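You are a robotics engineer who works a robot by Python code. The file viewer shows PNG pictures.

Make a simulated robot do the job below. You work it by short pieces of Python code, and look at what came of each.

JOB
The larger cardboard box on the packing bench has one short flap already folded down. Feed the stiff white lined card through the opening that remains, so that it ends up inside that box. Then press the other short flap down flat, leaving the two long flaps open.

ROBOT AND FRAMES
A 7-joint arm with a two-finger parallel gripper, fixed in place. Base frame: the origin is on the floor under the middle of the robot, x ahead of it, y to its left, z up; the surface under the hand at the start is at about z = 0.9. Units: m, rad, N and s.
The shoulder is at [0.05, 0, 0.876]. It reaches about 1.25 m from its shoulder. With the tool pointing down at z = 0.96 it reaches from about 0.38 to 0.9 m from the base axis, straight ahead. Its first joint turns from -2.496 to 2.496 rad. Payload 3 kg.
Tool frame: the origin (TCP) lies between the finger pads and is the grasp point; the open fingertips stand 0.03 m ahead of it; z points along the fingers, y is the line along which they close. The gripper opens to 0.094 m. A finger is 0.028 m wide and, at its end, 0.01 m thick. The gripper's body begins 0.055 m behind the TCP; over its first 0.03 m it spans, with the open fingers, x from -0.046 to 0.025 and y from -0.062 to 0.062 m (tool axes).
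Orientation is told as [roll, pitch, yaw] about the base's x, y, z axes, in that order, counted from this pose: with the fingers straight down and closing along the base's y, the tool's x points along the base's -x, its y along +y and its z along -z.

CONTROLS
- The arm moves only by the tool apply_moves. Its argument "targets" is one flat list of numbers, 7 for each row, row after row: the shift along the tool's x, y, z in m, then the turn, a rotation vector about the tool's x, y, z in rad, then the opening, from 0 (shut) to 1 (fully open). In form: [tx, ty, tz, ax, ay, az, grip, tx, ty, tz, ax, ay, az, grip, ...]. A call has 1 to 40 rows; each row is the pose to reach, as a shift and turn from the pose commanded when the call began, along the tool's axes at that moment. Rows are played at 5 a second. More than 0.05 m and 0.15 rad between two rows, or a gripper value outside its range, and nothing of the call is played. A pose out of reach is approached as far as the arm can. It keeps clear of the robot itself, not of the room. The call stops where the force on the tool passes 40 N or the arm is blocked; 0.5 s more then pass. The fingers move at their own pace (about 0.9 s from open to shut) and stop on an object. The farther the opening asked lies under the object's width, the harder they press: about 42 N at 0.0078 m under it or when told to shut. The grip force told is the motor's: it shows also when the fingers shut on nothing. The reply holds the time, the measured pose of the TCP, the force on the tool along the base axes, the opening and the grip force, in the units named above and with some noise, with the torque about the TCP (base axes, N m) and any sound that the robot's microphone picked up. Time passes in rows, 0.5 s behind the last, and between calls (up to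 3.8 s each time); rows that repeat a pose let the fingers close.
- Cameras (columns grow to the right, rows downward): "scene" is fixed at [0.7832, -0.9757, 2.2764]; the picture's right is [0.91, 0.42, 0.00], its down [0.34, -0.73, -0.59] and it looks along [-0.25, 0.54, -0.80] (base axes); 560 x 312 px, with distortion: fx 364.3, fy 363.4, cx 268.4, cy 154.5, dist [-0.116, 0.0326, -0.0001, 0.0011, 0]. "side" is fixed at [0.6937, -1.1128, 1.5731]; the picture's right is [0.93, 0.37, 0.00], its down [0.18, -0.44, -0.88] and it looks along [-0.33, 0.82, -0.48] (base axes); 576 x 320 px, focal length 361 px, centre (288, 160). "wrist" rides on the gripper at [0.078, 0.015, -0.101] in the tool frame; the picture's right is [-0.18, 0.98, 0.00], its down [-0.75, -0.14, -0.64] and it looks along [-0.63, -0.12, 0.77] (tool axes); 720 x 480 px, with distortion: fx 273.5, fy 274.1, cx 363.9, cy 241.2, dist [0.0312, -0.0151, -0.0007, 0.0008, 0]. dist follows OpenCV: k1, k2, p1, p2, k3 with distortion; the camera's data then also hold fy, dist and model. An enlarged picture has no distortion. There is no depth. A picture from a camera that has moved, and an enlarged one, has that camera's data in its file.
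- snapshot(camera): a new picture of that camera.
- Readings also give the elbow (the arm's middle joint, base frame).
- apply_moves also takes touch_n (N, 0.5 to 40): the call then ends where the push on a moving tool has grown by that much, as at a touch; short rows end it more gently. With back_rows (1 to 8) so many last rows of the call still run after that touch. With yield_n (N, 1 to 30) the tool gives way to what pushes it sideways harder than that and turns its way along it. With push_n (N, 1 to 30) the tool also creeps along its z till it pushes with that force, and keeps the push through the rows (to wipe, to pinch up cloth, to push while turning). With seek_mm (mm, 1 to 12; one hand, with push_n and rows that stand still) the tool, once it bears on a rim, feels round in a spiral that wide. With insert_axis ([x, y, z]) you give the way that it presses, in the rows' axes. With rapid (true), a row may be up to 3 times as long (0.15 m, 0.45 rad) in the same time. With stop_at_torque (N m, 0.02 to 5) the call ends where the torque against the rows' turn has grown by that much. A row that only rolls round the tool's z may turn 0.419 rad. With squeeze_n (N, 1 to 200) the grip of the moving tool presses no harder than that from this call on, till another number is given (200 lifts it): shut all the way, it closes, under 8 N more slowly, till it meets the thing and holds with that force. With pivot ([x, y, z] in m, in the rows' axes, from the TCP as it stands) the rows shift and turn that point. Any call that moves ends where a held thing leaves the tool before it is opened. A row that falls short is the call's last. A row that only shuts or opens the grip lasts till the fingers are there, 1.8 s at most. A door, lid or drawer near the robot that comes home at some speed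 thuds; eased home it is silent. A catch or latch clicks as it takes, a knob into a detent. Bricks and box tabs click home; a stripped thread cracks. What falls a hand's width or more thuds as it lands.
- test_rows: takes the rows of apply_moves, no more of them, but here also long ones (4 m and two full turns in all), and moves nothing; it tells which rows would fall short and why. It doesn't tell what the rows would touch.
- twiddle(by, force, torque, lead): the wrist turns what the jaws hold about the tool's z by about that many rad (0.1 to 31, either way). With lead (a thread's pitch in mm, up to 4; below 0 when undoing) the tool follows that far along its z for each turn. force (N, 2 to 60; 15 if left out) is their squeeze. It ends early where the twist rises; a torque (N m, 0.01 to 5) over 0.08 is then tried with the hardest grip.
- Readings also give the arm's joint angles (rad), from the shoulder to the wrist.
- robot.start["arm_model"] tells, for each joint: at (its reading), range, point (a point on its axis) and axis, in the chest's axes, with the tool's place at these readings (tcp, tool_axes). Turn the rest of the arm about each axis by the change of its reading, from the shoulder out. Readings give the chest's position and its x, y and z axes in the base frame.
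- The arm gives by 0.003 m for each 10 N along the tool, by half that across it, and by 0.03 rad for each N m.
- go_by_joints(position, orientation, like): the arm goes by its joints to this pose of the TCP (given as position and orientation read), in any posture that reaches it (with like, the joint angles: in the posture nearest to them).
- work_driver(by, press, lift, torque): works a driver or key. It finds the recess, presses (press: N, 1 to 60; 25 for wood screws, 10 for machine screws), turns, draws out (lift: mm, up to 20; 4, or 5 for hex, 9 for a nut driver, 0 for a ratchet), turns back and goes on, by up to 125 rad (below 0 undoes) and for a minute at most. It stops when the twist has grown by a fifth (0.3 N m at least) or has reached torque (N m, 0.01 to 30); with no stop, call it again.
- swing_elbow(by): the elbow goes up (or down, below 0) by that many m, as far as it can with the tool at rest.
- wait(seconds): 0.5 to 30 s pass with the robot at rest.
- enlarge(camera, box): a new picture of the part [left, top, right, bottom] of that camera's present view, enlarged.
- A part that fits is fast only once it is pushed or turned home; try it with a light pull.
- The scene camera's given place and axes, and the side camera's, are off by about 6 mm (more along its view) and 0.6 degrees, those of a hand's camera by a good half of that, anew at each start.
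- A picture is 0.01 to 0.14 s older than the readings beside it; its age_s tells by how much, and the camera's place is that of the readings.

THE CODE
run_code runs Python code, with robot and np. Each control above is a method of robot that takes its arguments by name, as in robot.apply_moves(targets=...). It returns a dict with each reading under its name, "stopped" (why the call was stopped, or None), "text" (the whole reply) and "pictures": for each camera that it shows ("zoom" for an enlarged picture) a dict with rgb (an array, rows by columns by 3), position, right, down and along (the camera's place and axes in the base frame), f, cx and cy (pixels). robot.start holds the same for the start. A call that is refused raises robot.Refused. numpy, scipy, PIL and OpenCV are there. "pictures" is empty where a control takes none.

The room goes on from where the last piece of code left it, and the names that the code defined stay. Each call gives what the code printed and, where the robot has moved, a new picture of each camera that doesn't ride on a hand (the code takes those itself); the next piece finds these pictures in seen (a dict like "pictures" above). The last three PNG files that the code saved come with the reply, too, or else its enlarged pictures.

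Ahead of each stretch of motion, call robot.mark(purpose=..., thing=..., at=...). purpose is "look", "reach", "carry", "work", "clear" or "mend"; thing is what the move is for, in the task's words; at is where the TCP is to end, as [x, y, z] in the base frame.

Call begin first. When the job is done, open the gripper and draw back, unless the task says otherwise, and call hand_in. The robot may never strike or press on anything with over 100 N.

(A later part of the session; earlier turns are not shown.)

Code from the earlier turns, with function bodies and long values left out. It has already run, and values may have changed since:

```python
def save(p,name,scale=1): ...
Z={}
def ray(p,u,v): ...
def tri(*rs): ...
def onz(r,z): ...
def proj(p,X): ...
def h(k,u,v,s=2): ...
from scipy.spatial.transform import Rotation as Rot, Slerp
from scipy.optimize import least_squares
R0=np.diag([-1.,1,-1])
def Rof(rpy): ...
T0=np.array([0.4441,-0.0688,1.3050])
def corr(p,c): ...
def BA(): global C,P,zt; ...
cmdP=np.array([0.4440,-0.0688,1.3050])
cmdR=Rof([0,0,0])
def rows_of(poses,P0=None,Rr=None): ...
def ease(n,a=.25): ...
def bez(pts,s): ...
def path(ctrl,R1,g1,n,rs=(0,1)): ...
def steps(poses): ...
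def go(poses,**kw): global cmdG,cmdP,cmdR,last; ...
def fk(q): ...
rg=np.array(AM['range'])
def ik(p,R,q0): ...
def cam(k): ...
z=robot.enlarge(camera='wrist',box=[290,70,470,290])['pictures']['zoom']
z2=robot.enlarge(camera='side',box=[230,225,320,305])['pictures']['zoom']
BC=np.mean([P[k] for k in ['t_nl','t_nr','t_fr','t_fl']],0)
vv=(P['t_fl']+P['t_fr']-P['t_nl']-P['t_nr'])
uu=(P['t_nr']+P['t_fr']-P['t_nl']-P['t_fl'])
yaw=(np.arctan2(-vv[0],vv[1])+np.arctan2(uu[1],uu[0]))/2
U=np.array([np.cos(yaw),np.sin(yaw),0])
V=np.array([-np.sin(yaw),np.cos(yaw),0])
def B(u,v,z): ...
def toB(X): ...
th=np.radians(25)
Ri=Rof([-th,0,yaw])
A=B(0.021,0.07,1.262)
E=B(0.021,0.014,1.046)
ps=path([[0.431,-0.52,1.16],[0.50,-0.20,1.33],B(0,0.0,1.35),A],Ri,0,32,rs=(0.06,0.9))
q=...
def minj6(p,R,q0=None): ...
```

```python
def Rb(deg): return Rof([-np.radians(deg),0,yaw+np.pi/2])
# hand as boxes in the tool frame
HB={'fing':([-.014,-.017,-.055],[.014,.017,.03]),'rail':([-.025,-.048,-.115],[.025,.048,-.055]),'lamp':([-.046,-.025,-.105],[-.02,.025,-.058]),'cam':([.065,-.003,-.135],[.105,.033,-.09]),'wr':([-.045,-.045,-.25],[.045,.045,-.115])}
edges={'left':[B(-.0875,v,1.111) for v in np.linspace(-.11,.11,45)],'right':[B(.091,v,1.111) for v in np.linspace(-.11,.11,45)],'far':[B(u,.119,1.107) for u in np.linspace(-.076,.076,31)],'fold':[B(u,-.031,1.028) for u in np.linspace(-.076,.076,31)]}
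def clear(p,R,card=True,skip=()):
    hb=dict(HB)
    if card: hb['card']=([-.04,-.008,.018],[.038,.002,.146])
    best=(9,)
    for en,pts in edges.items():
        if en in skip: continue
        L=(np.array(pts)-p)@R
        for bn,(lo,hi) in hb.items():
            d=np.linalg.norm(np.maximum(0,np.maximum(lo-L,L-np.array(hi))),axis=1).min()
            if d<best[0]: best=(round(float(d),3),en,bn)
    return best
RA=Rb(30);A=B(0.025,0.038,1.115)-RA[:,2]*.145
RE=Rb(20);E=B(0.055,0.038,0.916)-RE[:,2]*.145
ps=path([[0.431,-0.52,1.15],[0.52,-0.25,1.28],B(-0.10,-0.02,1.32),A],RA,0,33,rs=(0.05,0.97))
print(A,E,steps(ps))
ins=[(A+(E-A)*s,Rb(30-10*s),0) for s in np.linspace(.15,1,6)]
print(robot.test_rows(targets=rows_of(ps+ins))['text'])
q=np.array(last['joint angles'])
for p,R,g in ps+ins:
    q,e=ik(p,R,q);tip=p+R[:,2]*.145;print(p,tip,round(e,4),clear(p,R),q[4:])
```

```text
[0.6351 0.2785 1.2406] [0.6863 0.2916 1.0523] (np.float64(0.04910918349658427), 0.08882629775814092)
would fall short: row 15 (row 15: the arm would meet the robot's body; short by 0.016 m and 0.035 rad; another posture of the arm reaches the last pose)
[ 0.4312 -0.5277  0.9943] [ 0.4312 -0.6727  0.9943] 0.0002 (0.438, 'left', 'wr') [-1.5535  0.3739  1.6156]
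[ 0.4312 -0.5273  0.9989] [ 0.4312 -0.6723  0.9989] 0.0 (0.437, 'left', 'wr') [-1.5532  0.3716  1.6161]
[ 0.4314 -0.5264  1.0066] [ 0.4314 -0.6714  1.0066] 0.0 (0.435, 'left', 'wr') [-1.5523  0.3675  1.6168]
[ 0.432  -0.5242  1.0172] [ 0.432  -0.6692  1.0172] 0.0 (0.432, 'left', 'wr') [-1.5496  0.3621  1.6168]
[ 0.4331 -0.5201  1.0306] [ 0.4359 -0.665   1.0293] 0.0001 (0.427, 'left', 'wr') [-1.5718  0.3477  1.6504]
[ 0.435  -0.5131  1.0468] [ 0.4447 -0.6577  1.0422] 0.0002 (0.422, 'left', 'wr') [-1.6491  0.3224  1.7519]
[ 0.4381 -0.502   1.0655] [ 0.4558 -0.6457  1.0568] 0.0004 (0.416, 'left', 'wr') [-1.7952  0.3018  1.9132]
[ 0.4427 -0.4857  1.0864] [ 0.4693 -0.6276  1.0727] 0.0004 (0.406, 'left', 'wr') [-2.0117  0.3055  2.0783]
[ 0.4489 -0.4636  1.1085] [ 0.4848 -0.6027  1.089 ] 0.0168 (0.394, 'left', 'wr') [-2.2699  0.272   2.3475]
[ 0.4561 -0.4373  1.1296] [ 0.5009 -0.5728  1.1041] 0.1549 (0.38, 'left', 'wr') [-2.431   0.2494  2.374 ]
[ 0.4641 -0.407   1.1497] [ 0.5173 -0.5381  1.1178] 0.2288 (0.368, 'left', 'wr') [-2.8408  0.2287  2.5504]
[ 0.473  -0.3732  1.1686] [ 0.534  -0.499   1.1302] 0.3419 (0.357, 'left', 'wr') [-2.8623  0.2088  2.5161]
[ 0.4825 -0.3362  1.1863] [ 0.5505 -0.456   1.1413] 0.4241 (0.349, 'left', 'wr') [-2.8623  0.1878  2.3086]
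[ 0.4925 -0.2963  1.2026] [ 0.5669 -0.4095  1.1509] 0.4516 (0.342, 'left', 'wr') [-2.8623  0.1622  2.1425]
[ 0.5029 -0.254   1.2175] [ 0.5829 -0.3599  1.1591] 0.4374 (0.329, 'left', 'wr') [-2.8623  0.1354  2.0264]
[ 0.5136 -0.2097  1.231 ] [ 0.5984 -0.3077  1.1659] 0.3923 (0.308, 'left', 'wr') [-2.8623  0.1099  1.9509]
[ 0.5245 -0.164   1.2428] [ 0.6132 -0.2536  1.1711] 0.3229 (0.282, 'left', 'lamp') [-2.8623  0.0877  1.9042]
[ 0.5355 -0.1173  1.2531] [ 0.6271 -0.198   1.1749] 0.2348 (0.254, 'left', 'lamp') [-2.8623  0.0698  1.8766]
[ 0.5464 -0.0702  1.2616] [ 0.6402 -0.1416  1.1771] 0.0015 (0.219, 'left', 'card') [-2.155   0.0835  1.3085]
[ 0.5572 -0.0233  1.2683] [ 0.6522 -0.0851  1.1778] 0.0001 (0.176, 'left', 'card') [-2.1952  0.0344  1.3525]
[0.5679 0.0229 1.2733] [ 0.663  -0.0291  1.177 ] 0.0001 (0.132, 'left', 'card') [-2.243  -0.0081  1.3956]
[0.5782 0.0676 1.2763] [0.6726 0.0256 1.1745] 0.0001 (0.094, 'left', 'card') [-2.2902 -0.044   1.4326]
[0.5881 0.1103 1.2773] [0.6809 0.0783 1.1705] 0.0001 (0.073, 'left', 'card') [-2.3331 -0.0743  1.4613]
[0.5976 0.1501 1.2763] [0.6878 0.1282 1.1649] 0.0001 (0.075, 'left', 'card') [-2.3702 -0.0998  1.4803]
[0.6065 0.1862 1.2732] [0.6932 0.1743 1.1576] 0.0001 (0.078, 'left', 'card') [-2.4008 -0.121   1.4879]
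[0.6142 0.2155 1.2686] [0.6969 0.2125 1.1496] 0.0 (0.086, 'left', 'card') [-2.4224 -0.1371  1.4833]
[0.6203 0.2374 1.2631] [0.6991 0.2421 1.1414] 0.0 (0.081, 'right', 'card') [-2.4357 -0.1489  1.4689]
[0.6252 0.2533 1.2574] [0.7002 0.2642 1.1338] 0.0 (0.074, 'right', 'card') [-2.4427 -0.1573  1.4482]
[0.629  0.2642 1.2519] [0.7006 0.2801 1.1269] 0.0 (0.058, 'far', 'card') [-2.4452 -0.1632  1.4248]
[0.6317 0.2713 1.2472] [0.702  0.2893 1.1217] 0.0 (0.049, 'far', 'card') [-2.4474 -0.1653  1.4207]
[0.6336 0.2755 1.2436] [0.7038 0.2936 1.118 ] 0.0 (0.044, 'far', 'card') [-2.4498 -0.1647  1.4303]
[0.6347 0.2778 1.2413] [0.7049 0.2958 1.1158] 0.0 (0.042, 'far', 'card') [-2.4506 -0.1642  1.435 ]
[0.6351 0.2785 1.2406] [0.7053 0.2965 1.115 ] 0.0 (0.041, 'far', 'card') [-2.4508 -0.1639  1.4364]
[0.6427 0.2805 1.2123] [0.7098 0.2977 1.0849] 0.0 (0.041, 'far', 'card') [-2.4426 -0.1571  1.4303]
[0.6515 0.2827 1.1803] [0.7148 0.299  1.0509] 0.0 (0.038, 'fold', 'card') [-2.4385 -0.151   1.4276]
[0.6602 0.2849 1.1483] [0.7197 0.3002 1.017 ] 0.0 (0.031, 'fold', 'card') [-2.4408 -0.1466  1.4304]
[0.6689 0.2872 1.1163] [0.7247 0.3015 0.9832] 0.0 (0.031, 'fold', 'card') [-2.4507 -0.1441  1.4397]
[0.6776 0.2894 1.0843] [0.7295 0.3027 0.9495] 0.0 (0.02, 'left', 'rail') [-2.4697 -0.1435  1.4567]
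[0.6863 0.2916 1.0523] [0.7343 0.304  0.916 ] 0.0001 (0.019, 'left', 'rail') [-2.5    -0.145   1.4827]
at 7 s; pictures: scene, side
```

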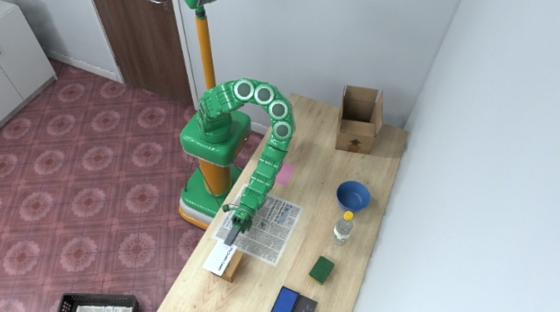

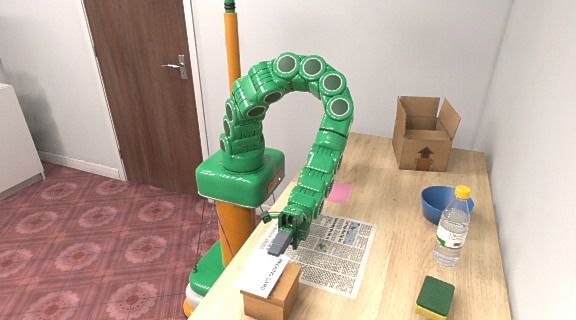

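```python
def sm(s,a,b):
    t=np.clip((s-a)/(b-a),0,1);return t*t*(3-2*t)
ctrl=[cmdP,[0.431,-0.52,1.17],[0.50,-0.28,1.30],B(-0.10,-0.02,1.33),A]
ps=[(bez(ctrl,s),Rof([-np.radians(90-60*sm(s,0.02,0.6)),0,(yaw+np.pi/2)*sm(s,0.15,1.0)]),0) for s in ease(34)]
print(steps(ps))
print(robot.test_rows(targets=rows_of(ps+ins))['text'])
q=np.array(last['joint angles'])
for p,R,g in ps+ins:
    q,e=ik(p,R,q);tip=p+R[:,2]*.145;print(p,tip,round(e,4),clear(p,R),q[2:])
```

```text
(np.float64(0.048157577602630605), 0.14189464344364017)
every row is in reach
[ 0.4312 -0.5277  0.9944] [ 0.4312 -0.6727  0.9944] 0.0002 (0.438, 'left', 'wr') [-0.4853  0.4909 -1.5535  0.3739  1.6156]
[ 0.4312 -0.5274  0.9993] [ 0.4312 -0.6724  0.9993] 0.0 (0.437, 'left', 'wr') [-0.4856  0.4927 -1.5534  0.3714  1.6161]
[ 0.4314 -0.5266  1.0074] [ 0.4314 -0.6716  1.0074] 0.0 (0.435, 'left', 'wr') [-0.4862  0.4958 -1.5529  0.3671  1.6169]
[ 0.4317 -0.5247  1.0186] [ 0.4317 -0.6697  1.0182] 0.0 (0.432, 'left', 'wr') [-0.4865  0.5002 -1.5519  0.3603  1.6174]
[ 0.4325 -0.5214  1.0327] [ 0.4325 -0.6663  1.0309] 0.0 (0.428, 'left', 'wr') [-0.4858  0.5064 -1.5508  0.3491  1.6168]
[ 0.4339 -0.5156  1.0496] [ 0.4339 -0.6605  1.0446] 0.0 (0.422, 'left', 'wr') [-0.4826  0.5142 -1.5496  0.3325  1.6123]
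[ 0.4362 -0.5065  1.069 ] [ 0.4362 -0.6511  1.0585] 0.0 (0.412, 'left', 'wr') [-0.4744  0.523  -1.5471  0.3098  1.597 ]
[ 0.4396 -0.4929  1.0906] [ 0.4396 -0.6367  1.0718] 0.0 (0.395, 'left', 'wr') [-0.4553  0.531  -1.5367  0.2825  1.5528]
[ 0.4444 -0.474   1.1137] [ 0.4457 -0.6159  1.0836] 0.0001 (0.375, 'left', 'wr') [-0.4236  0.5377 -1.5188  0.2523  1.4741]
[ 0.4502 -0.4509  1.1359] [ 0.4558 -0.5893  1.0929] 0.0003 (0.359, 'left', 'wr') [-0.383   0.5434 -1.4999  0.2228  1.3703]
[ 0.4569 -0.424   1.1568] [ 0.469  -0.5569  1.1001] 0.0007 (0.351, 'left', 'wr') [-0.3053  0.5412 -1.4467  0.2102  1.1683]
[ 0.4644 -0.3936  1.1764] [ 0.4843 -0.5188  1.106 ] 0.0008 (0.351, 'left', 'wr') [-0.1794  0.5247 -1.3389  0.2288  0.8264]
[ 0.4727 -0.3598  1.1946] [ 0.5008 -0.475   1.1112] 0.0006 (0.358, 'left', 'wr') [-0.0581  0.5014 -1.2223  0.2625  0.4678]
[ 0.4816 -0.323   1.2113] [ 0.5175 -0.4264  1.1162] 0.0004 (0.369, 'left', 'wr') [ 0.035   0.4779 -1.1204  0.2996  0.1647]
[ 0.4911 -0.2836  1.2265] [ 0.5336 -0.374   1.1214] 0.0003 (0.365, 'left', 'wr') [ 0.1011  0.4561 -1.034   0.3362 -0.076 ]
[ 0.5011 -0.2419  1.2401] [ 0.5488 -0.3191  1.127 ] 0.0002 (0.35, 'left', 'wr') [ 0.1457  0.4364 -0.9617  0.3699 -0.2632]
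[ 0.5116 -0.1983  1.2521] [ 0.563  -0.2629  1.1329] 0.0001 (0.329, 'left', 'lamp') [ 0.1739  0.419  -0.9022  0.3988 -0.4075]
[ 0.5223 -0.1532  1.2624] [ 0.5769 -0.2067  1.1392] 0.0001 (0.295, 'left', 'card') [ 0.1897  0.4044 -0.8552  0.4209 -0.5179]
[ 0.5332 -0.1072  1.2709] [ 0.5914 -0.1514  1.1456] 0.0001 (0.244, 'left', 'card') [ 0.1962  0.3929 -0.8211  0.4343 -0.6012]
[ 0.5442 -0.0609  1.2776] [ 0.607  -0.0971  1.1521] 0.0 (0.191, 'left', 'card') [ 0.1962  0.3845 -0.7993  0.4381 -0.6635]
[ 0.5552 -0.0146  1.2825] [ 0.622  -0.0428  1.157 ] 0.0 (0.138, 'left', 'card') [ 0.197   0.3743 -0.7815  0.4399 -0.726 ]
[0.5662 0.0308 1.2856] [0.6358 0.0107 1.16  ] 0.0 (0.09, 'left', 'card') [ 0.1999  0.3613 -0.7655  0.4416 -0.7929]
[0.5769 0.0749 1.2867] [0.6484 0.0627 1.1611] 0.0 (0.057, 'left', 'card') [ 0.2046  0.3459 -0.7505  0.4431 -0.8635]
[0.5873 0.1168 1.2858] [0.6597 0.1121 1.1602] 0.0001 (0.054, 'left', 'card') [ 0.2106  0.3285 -0.7354  0.4448 -0.9365]
[0.5973 0.1559 1.2829] [0.6698 0.1579 1.1573] 0.0001 (0.057, 'left', 'card') [ 0.2171  0.3098 -0.7192  0.4465 -1.0094]
[0.6066 0.191  1.278 ] [0.6787 0.1986 1.1525] 0.0001 (0.068, 'left', 'card') [ 0.2231  0.291  -0.7018  0.4482 -1.0776]
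[0.6143 0.2187 1.272 ] [0.6859 0.2305 1.1464] 0.0001 (0.08, 'left', 'card') [ 0.2277  0.2747 -0.6854  0.4495 -1.1318]
[0.6206 0.2396 1.2654] [0.6916 0.2542 1.1398] 0.0 (0.084, 'far', 'card') [ 0.231   0.262  -0.6717  0.4499 -1.1705]
[0.6255 0.2546 1.2588] [0.6961 0.271  1.1333] 0.0 (0.068, 'far', 'card') [ 0.2331  0.2527 -0.6613  0.4496 -1.1953]
[0.6292 0.265  1.2528] [0.6996 0.2823 1.1272] 0.0 (0.056, 'far', 'card') [ 0.2345  0.2465 -0.6544  0.4486 -1.209 ]
[0.6319 0.2717 1.2477] [0.7022 0.2895 1.1221] 0.0 (0.049, 'far', 'card') [ 0.2354  0.2428 -0.6504  0.4473 -1.2149]
[0.6337 0.2757 1.2438] [0.7039 0.2937 1.1182] 0.0 (0.044, 'far', 'card') [ 0.2359  0.2407 -0.6485  0.446  -1.2164]
[0.6347 0.2778 1.2414] [0.7049 0.2959 1.1158] 0.0 (0.042, 'far', 'card') [ 0.2362  0.2398 -0.6477  0.445  -1.2162]
[0.6351 0.2785 1.2406] [0.7053 0.2965 1.115 ] 0.0 (0.041, 'far', 'card') [ 0.2363  0.2395 -0.6475  0.4447 -1.2159]
[0.6427 0.2805 1.2123] [0.7098 0.2977 1.0849] 0.0 (0.041, 'far', 'card') [ 0.2474  0.2379 -0.6423  0.4382 -1.2251]
[0.6515 0.2827 1.1803] [0.7148 0.299  1.0509] 0.0 (0.038, 'fold', 'card') [ 0.2594  0.2335 -0.6324  0.4327 -1.2412]
[0.6602 0.2849 1.1483] [0.7197 0.3002 1.017 ] 0.0 (0.031, 'fold', 'card') [ 0.2705  0.2262 -0.617   0.4292 -1.2634]
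[0.6689 0.2872 1.1163] [0.7247 0.3015 0.9832] 0.0 (0.031, 'fold', 'card') [ 0.2799  0.216  -0.5944  0.4281 -1.2916]
[0.6776 0.2894 1.0843] [0.7295 0.3027 0.9495] 0.0001 (0.02, 'left', 'rail') [ 0.2867  0.2029 -0.563   0.4295 -1.3249]
[0.6863 0.2916 1.0523] [0.7343 0.304  0.916 ] 0.0001 (0.019, 'left', 'rail') [ 0.2897  0.187  -0.5217  0.4337 -1.3616]
at 7 s; pictures: scene, side
```

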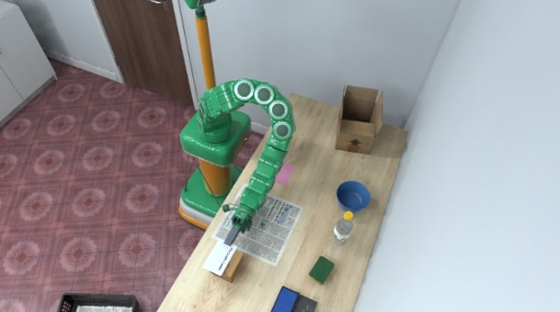

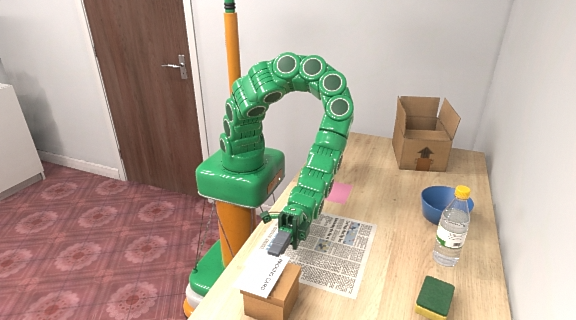

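```python
robot.mark(purpose='carry',thing='stiff white lined card',at=[float(v) for v in A])
r=go(ps)
Z['w3']=robot.snapshot(camera='wrist')['pictures']['wrist']
Z['s3']=robot.enlarge(camera='side',box=[360,40,480,175])['pictures']['zoom']
Z['c3']=robot.enlarge(camera='scene',box=[315,55,405,160])['pictures']['zoom']
save(Z['w3'],'a.png',2);save(Z['s3'],'b.png',2);save(Z['c3'],'c.png',2);r3=r
```

```text
t: 13.6
position: [0.6338, 0.2791, 1.2417]
orientation: [-0.523, 0.004, 1.82]
wrist_force: [-0.1, -0.3, -0.9]
ft_torque: [0.01, 0.01, -0.03]
gripper_width: 0.0005
grip_force: 42.3
joint angles: [-0.906, 0.056, 0.283, 0.332, -0.834, 0.389, -0.995]
elbow: [0.3178, 0.071, 1.481]
joints allow a turn about the tool's z of: [4.538, -2.094]
chest position: [0.0003, -0.0002, 0.9603]
chest axes: [[1.0, -0.0004, -0.0001], [0.0004, 1.0, -0.0001], [0.0001, 0.0001, 1.0]]
stopped None cmd [0.6351 0.2785 1.2406]
at 14 s; pictures: scene, side, a.png, b.png, c.png
```

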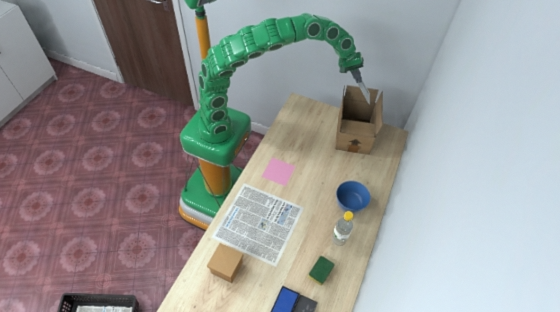

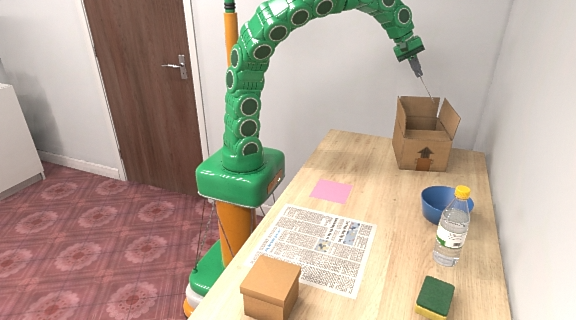

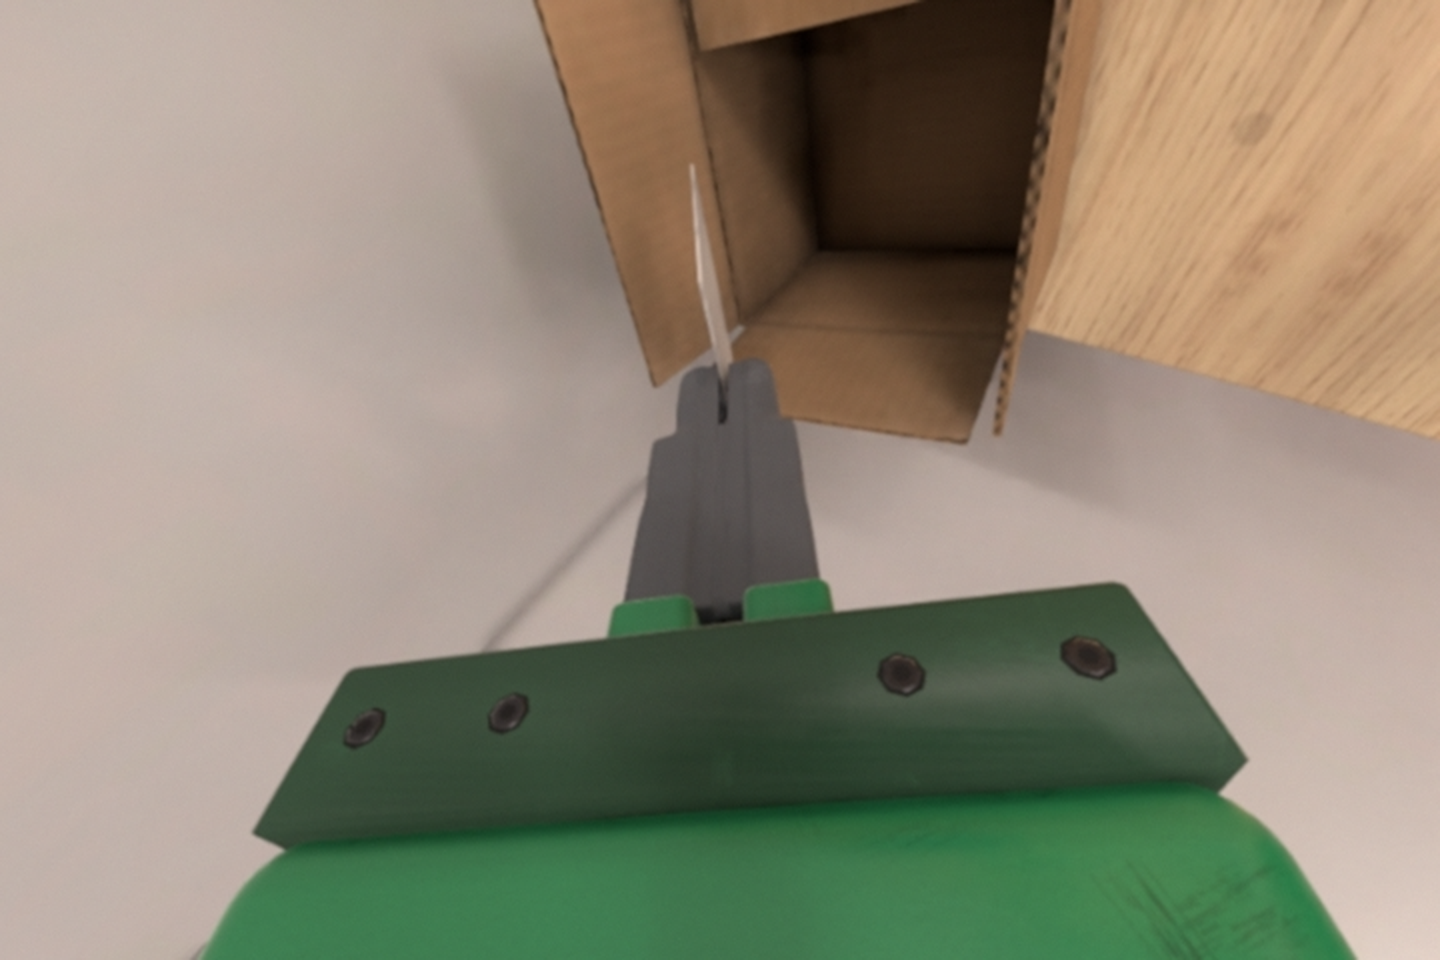

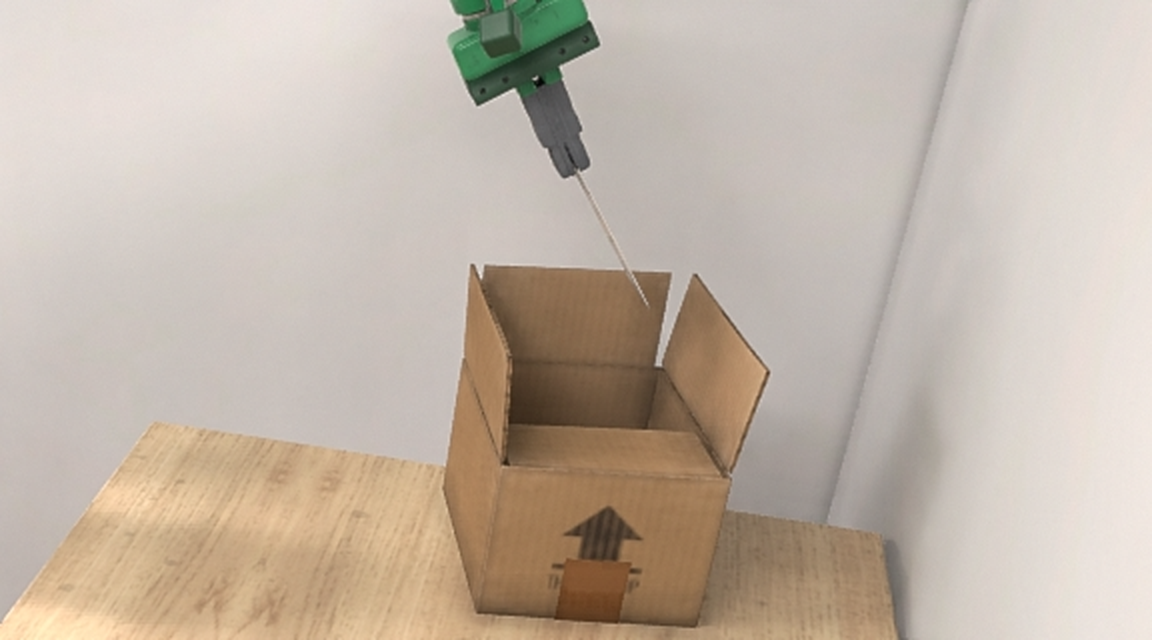

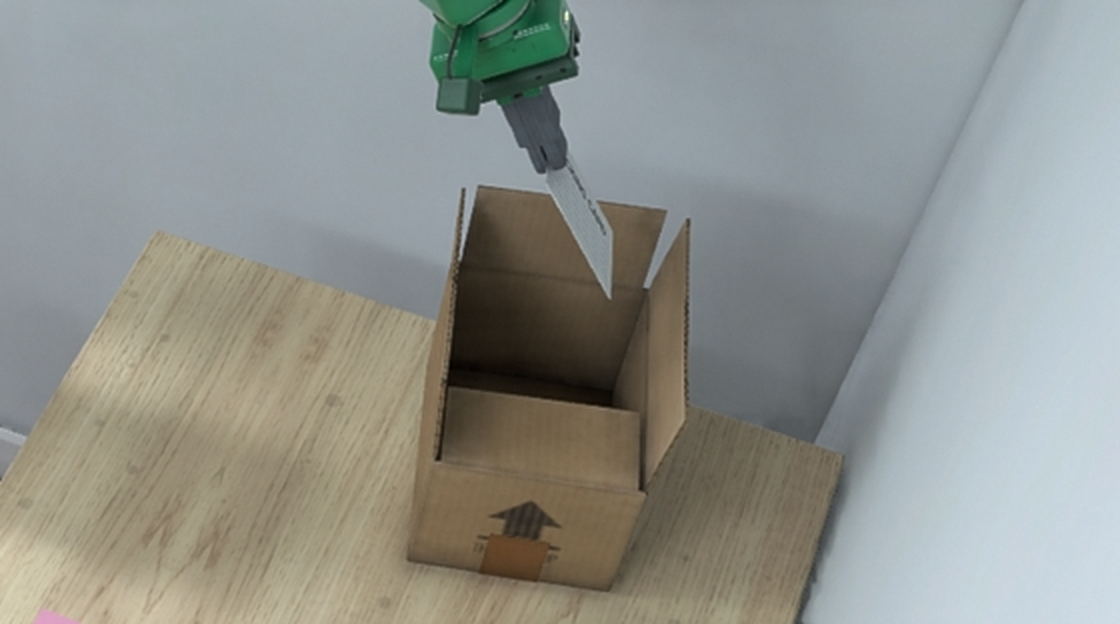

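```python
def hc(k,u,v,s=2): return ray(cam(k),(u+.5)/s-.5,(v+.5)/s-.5)
X,e=tri(hc('w3',692,164),hc('s3',649,307),hc('c3',611,299));print(X,e,toB(X),(X-np.array(r3['position']))@Rof(r3['orientation']))
for n,uv in [('rf_f',(655,387)),('ff_l',(967,443)),('lf_f',(997,435)),('fold_r',(701,50))]:
    print(n,uv,(proj(cam('w3'),P[n])[0]+.5)*2-.5)
X,e=tri(hc('w3',820,250),hc('c3',613,390));print('floor corner',toB(X),e)
```

```text
[0.7216 0.2594 1.1196] [0.002288687435235001, 0.0016230716390006699, 0.0007977913628458393] [ 0.0315 -0.002   1.1196] [ 0.0403 -0.0084  0.146 ]
rf_f (655, 387) [661.5344 386.2897]
ff_l (967, 443) [977.0826 445.9396]
lf_f (997, 435) [1008.0842  437.6451]
fold_r (701, 50) [710.9918  49.1248]
floor corner [0.0802 0.1056 0.9087] [0.0009727337623847214, 0.000972733762384422]
at 14 s; pictures: none, as the robot has not moved
```

```python
E=B(0.056,0.039,0.909)-RE[:,2]*.145
ps=path([E],RE,0,13)
print(steps(ps),[clear(p,R) for p,R,g in ps])
robot.mark(purpose='carry',thing='stiff white lined card',at=[float(v) for v in E])
r=go(ps)
Z['w4']=robot.snapshot(camera='wrist')['pictures']['wrist']
a=robot.enlarge(camera='side',box=[360,60,480,175])['pictures']['zoom']
b=robot.enlarge(camera='scene',box=[315,65,405,160])['pictures']['zoom']
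save(Z['w4'],'a.png',1.5);save(a,'b.png',2);save(b,'c.png',2)
```

```text
(np.float64(0.020781874809968282), 0.01790081284096753) [(0.041, 'far', 'card'), (0.041, 'far', 'card'), (0.041, 'far', 'card'), (0.041, 'far', 'card'), (0.034, 'fold', 'card'), (0.031, 'fold', 'card'), (0.032, 'fold', 'card'), (0.032, 'fold', 'card'), (0.021, 'left', 'rail'), (0.018, 'left', 'rail'), (0.018, 'left', 'rail'), (0.018, 'left', 'rail'), (0.018, 'left', 'rail')]
t: 16.7
position: [0.6867, 0.2916, 1.0461]
orientation: [-0.351, 0.0, 1.82]
wrist_force: [0.5, -1.4, 0.1]
ft_torque: [0.01, -0.03, 0.05]
gripper_width: 0.0005
grip_force: 42.7
joint angles: [-0.866, 0.148, 0.356, 0.337, -0.845, 0.33, -1.03]
elbow: [0.4159, 0.1161, 1.381]
joints allow a turn about the tool's z of: [4.538, -1.92]
chest position: [0.0003, -0.0002, 0.9603]
chest axes: [[1.0, -0.0004, -0.0001], [0.0004, 1.0, -0.0001], [0.0001, 0.0001, 1.0]]
stopped None cmd [0.687  0.2929 1.0453]
at 17 s; pictures: scene, side, a.png, b.png, c.png
```

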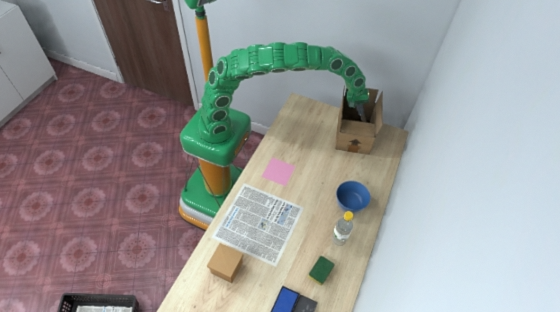

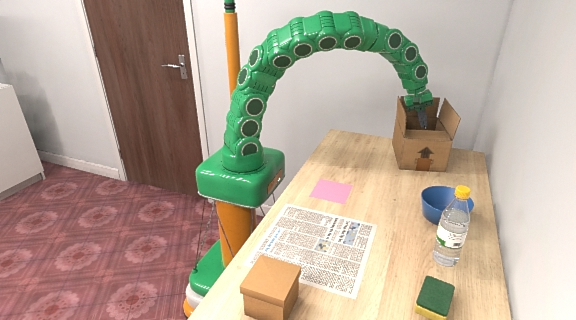

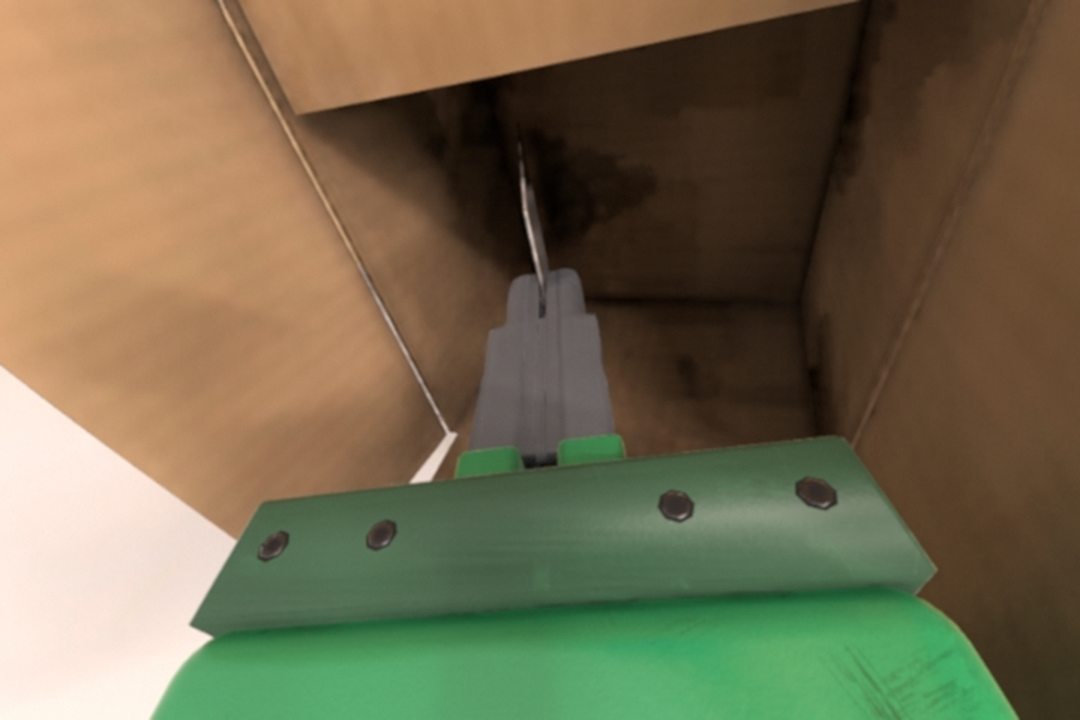

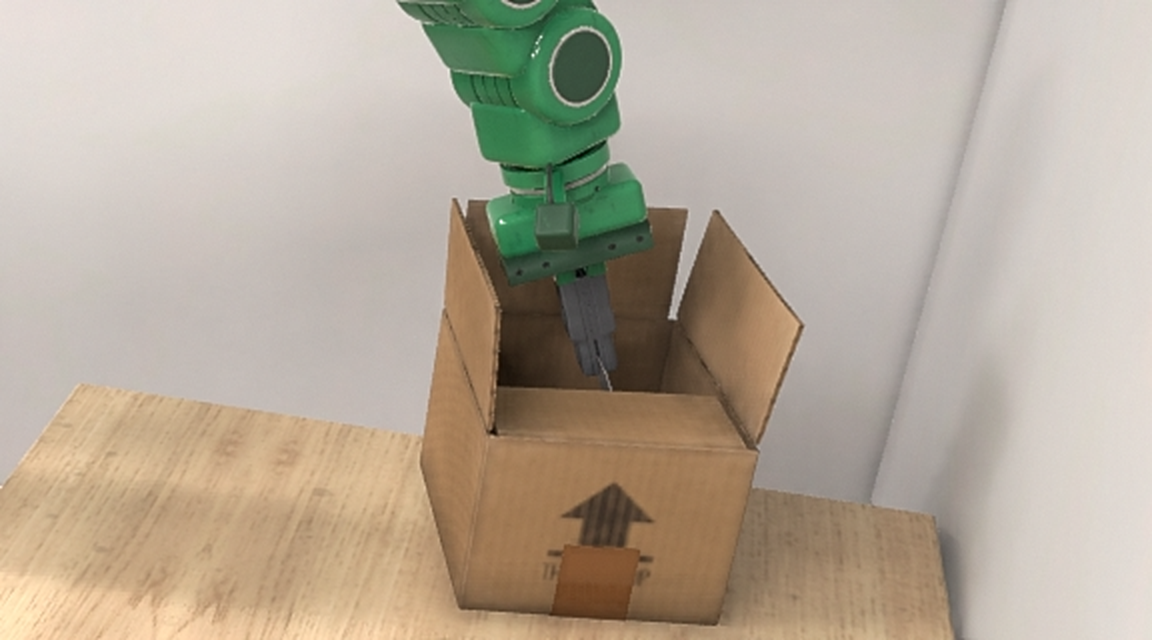

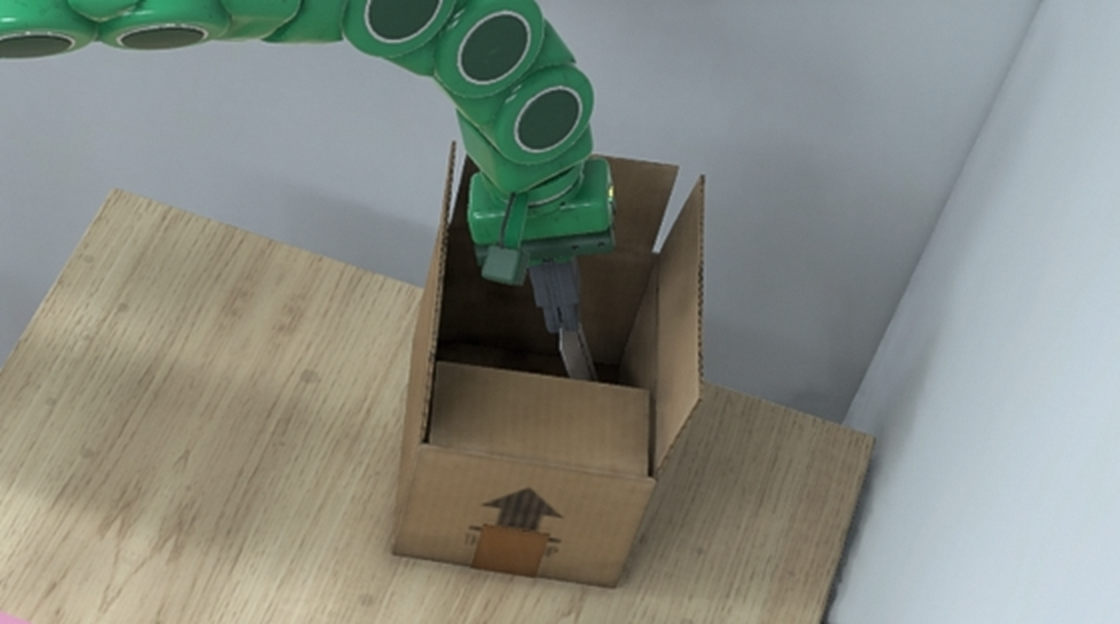

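```python
def tipP(u,v,z,R=RE): return B(u,v,z)-R[:,2]*.03
UP=tipP(0.015,0.058,1.115)
robot.mark(purpose='clear',thing='stiff white lined card',at=[float(v) for v in UP])
r=go([(cmdP,cmdR,0.28)])
ps=path([tipP(0.014,0.039,1.07),UP],RE,0.28,7)
print([clear(p,R,False) for p,R,g in ps])
r=go(ps)
Z['w5']=robot.snapshot(camera='wrist')['pictures']['wrist']
b=robot.enlarge(camera='scene',box=[315,65,405,160])['pictures']['zoom']
save(Z['w5'],'a.png',2);save(b,'c.png',2)
```

```text
t: 17.2
position: [0.6867, 0.2916, 1.0458]
orientation: [-0.351, 0.0, 1.82]
wrist_force: [0.0, 0.8, -0.7]
mean force: [0.45, 0.14, 0.04]
ft_torque: [0.02, -0.01, 0.03]
gripper_width: 0.0266
grip_force: 0.0
joint angles: [-0.864, 0.148, 0.356, 0.337, -0.845, 0.33, -1.028]
elbow: [0.4159, 0.1161, 1.381]
joints allow a turn about the tool's z of: [4.538, -1.92]
chest position: [0.0003, -0.0002, 0.9603]
chest axes: [[1.0, -0.0004, -0.0001], [0.0004, 1.0, -0.0001], [0.0001, 0.0001, 1.0]]
stopped None cmd [0.687  0.2929 1.0453]
[(0.019, 'left', 'rail'), (0.024, 'left', 'rail'), (0.031, 'left', 'rail'), (0.041, 'left', 'rail'), (0.054, 'far', 'fing'), (0.049, 'far', 'fing'), (0.047, 'far', 'fing')]
t: 19.2
position: [0.6813, 0.3094, 1.1433]
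orientation: [-0.351, 0.0, 1.82]
wrist_force: [-0.1, 0.6, -0.2]
ft_torque: [0.0, 0.01, 0.0]
gripper_width: 0.0266
grip_force: 0.1
joint angles: [-0.958, 0.136, 0.33, 0.274, -0.747, 0.41, -1.122]
elbow: [0.3897, 0.1306, 1.4259]
joints allow a turn about the tool's z of: [4.363, -1.745]
chest position: [0.0003, -0.0001, 0.9603]
chest axes: [[1.0, -0.0004, -0.0001], [0.0004, 1.0, -0.0001], [0.0001, 0.0001, 1.0]]
stopped None cmd [0.6807 0.3108 1.1432]
at 19 s; pictures: scene, side, a.png, c.png
```

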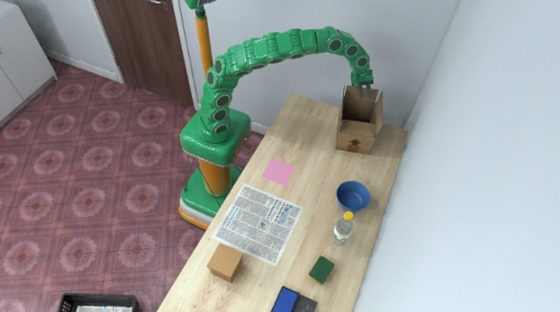

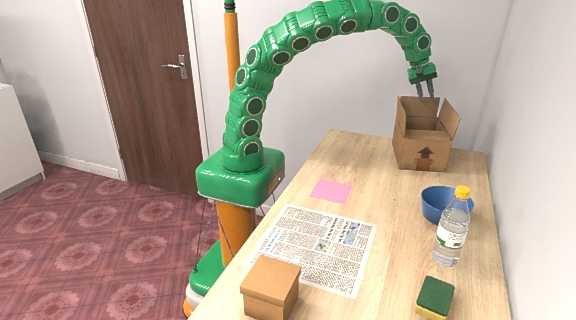

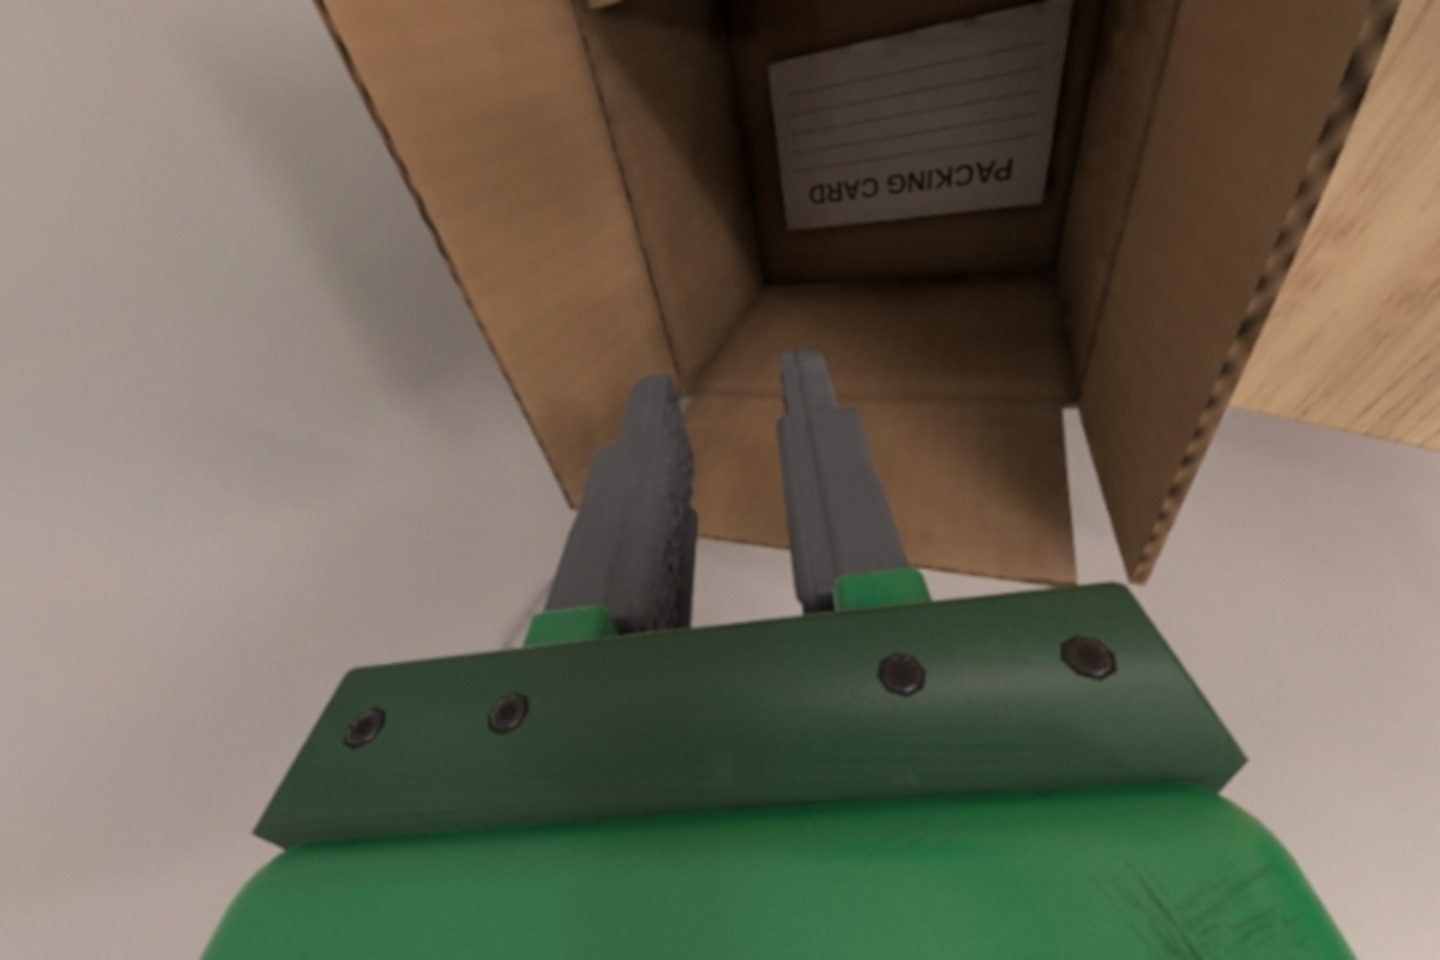

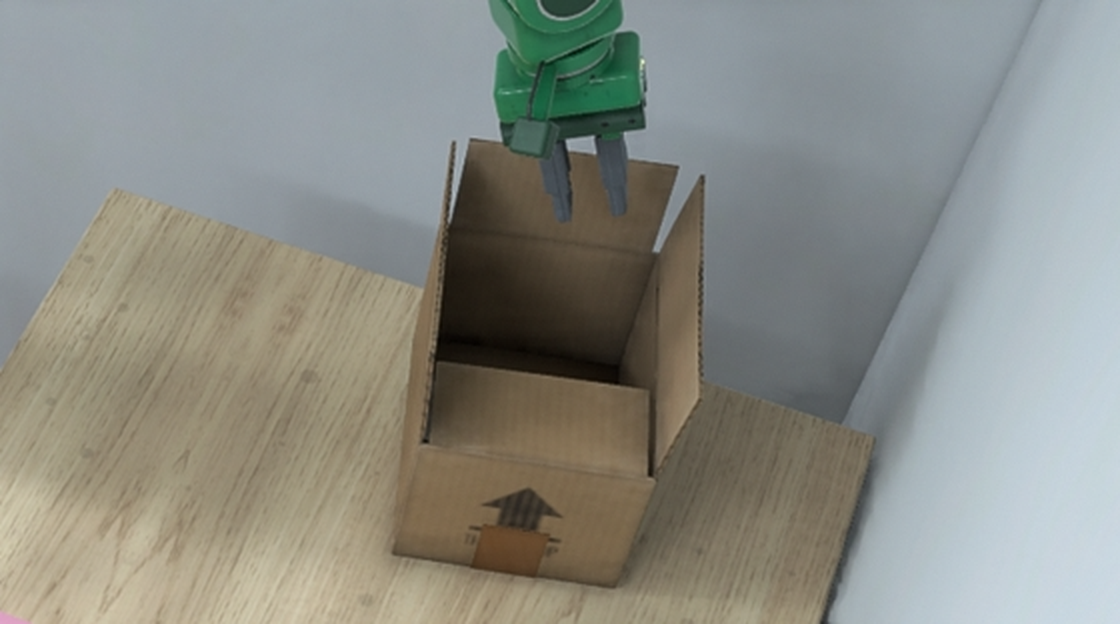

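```python
uF=0.018
S=tipP(uF,0.146,1.094)
ps=path([tipP(uF,0.085,1.15),tipP(uF,0.17,1.15),S],RE,0,10)
print(steps(ps),[clear(p,R,False) for p,R,g in ps])
fold=[]
for s in ease(17,.15):
    a=np.radians(71+(180-71)*s)
    fold.append((tipP(uF,0.110+0.067*np.cos(a)+0.014,1.030+0.0675*np.sin(a)),RE,0))
print([clear(p,R,False,('far',)) for p,R,g in fold[-3:]])
t=robot.test_rows(targets=rows_of(ps+fold))['text'];print(t)
if t.startswith('every') and min(clear(p,R,False)[0] for p,R,g in ps)>0.009:
    robot.mark(purpose='reach',thing='other short flap',at=[float(v) for v in S])
    r=go(ps)
    robot.mark(purpose='work',thing='other short flap',at=[float(v) for v in fold[-1][0]])
    r=go(fold,touch_n=8)
    Z['w6']=robot.snapshot(camera='wrist')['pictures']['wrist']
    Z['s6']=robot.enlarge(camera='side',box=[376,85,476,180])['pictures']['zoom']
    Z['c6']=robot.enlarge(camera='scene',box=[320,80,400,160])['pictures']['zoom']
    save(Z['w6'],'a.png',2);save(Z['s6'],'b.png',2);save(Z['c6'],'c.png',2)
```

```text
(np.float64(0.01923507281918619), 3.179645541100253e-17) [(0.045, 'far', 'fing'), (0.039, 'far', 'fing'), (0.029, 'far', 'fing'), (0.026, 'far', 'fing'), (0.026, 'far', 'fing'), (0.022, 'far', 'fing'), (0.018, 'far', 'fing'), (0.017, 'far', 'fing'), (0.015, 'far', 'fing'), (0.013, 'far', 'fing')]
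[(0.026, 'left', 'rail'), (0.024, 'left', 'rail'), (0.023, 'left', 'rail')]
every row is in reach
t: 21.6
position: [0.6623, 0.3959, 1.1231]
orientation: [-0.345, -0.001, 1.82]
wrist_force: [0.0, -0.3, -0.9]
ft_torque: [0.01, -0.01, 0.0]
gripper_width: 0.0
grip_force: 32.8
joint angles: [-1.072, 0.173, 0.312, 0.25, -0.709, 0.412, -1.037]
elbow: [0.3824, 0.2008, 1.4089]
joints allow a turn about the tool's z of: [4.014, -1.92]
chest position: [0.0003, -0.0001, 0.9603]
chest axes: [[1.0, -0.0004, -0.0001], [0.0004, 1.0, -0.0001], [0.0001, 0.0001, 1.0]]
stopped None cmd [0.6617 0.3968 1.1222]
t: 27.3
position: [0.6844, 0.3102, 1.0606]
orientation: [-0.345, -0.001, 1.82]
wrist_force: [-0.6, -0.9, 2.8]
ft_torque: [-0.07, 0.03, -0.01]
gripper_width: 0.0
grip_force: 32.1
joint angles: [-0.892, 0.154, 0.34, 0.323, -0.798, 0.342, -1.037]
elbow: [0.4103, 0.1308, 1.388]
joints allow a turn about the tool's z of: [4.363, -1.92]
chest position: [0.0002, -0.0002, 0.9603]
chest axes: [[1.0, -0.0004, 0.0], [0.0004, 1.0, 0.0], [0.0, 0.0, 1.0]]
heard: thud
stopped None cmd [0.6838 0.3106 1.0582]
at 27 s; pictures: scene, side, a.png, b.png, c.png
```

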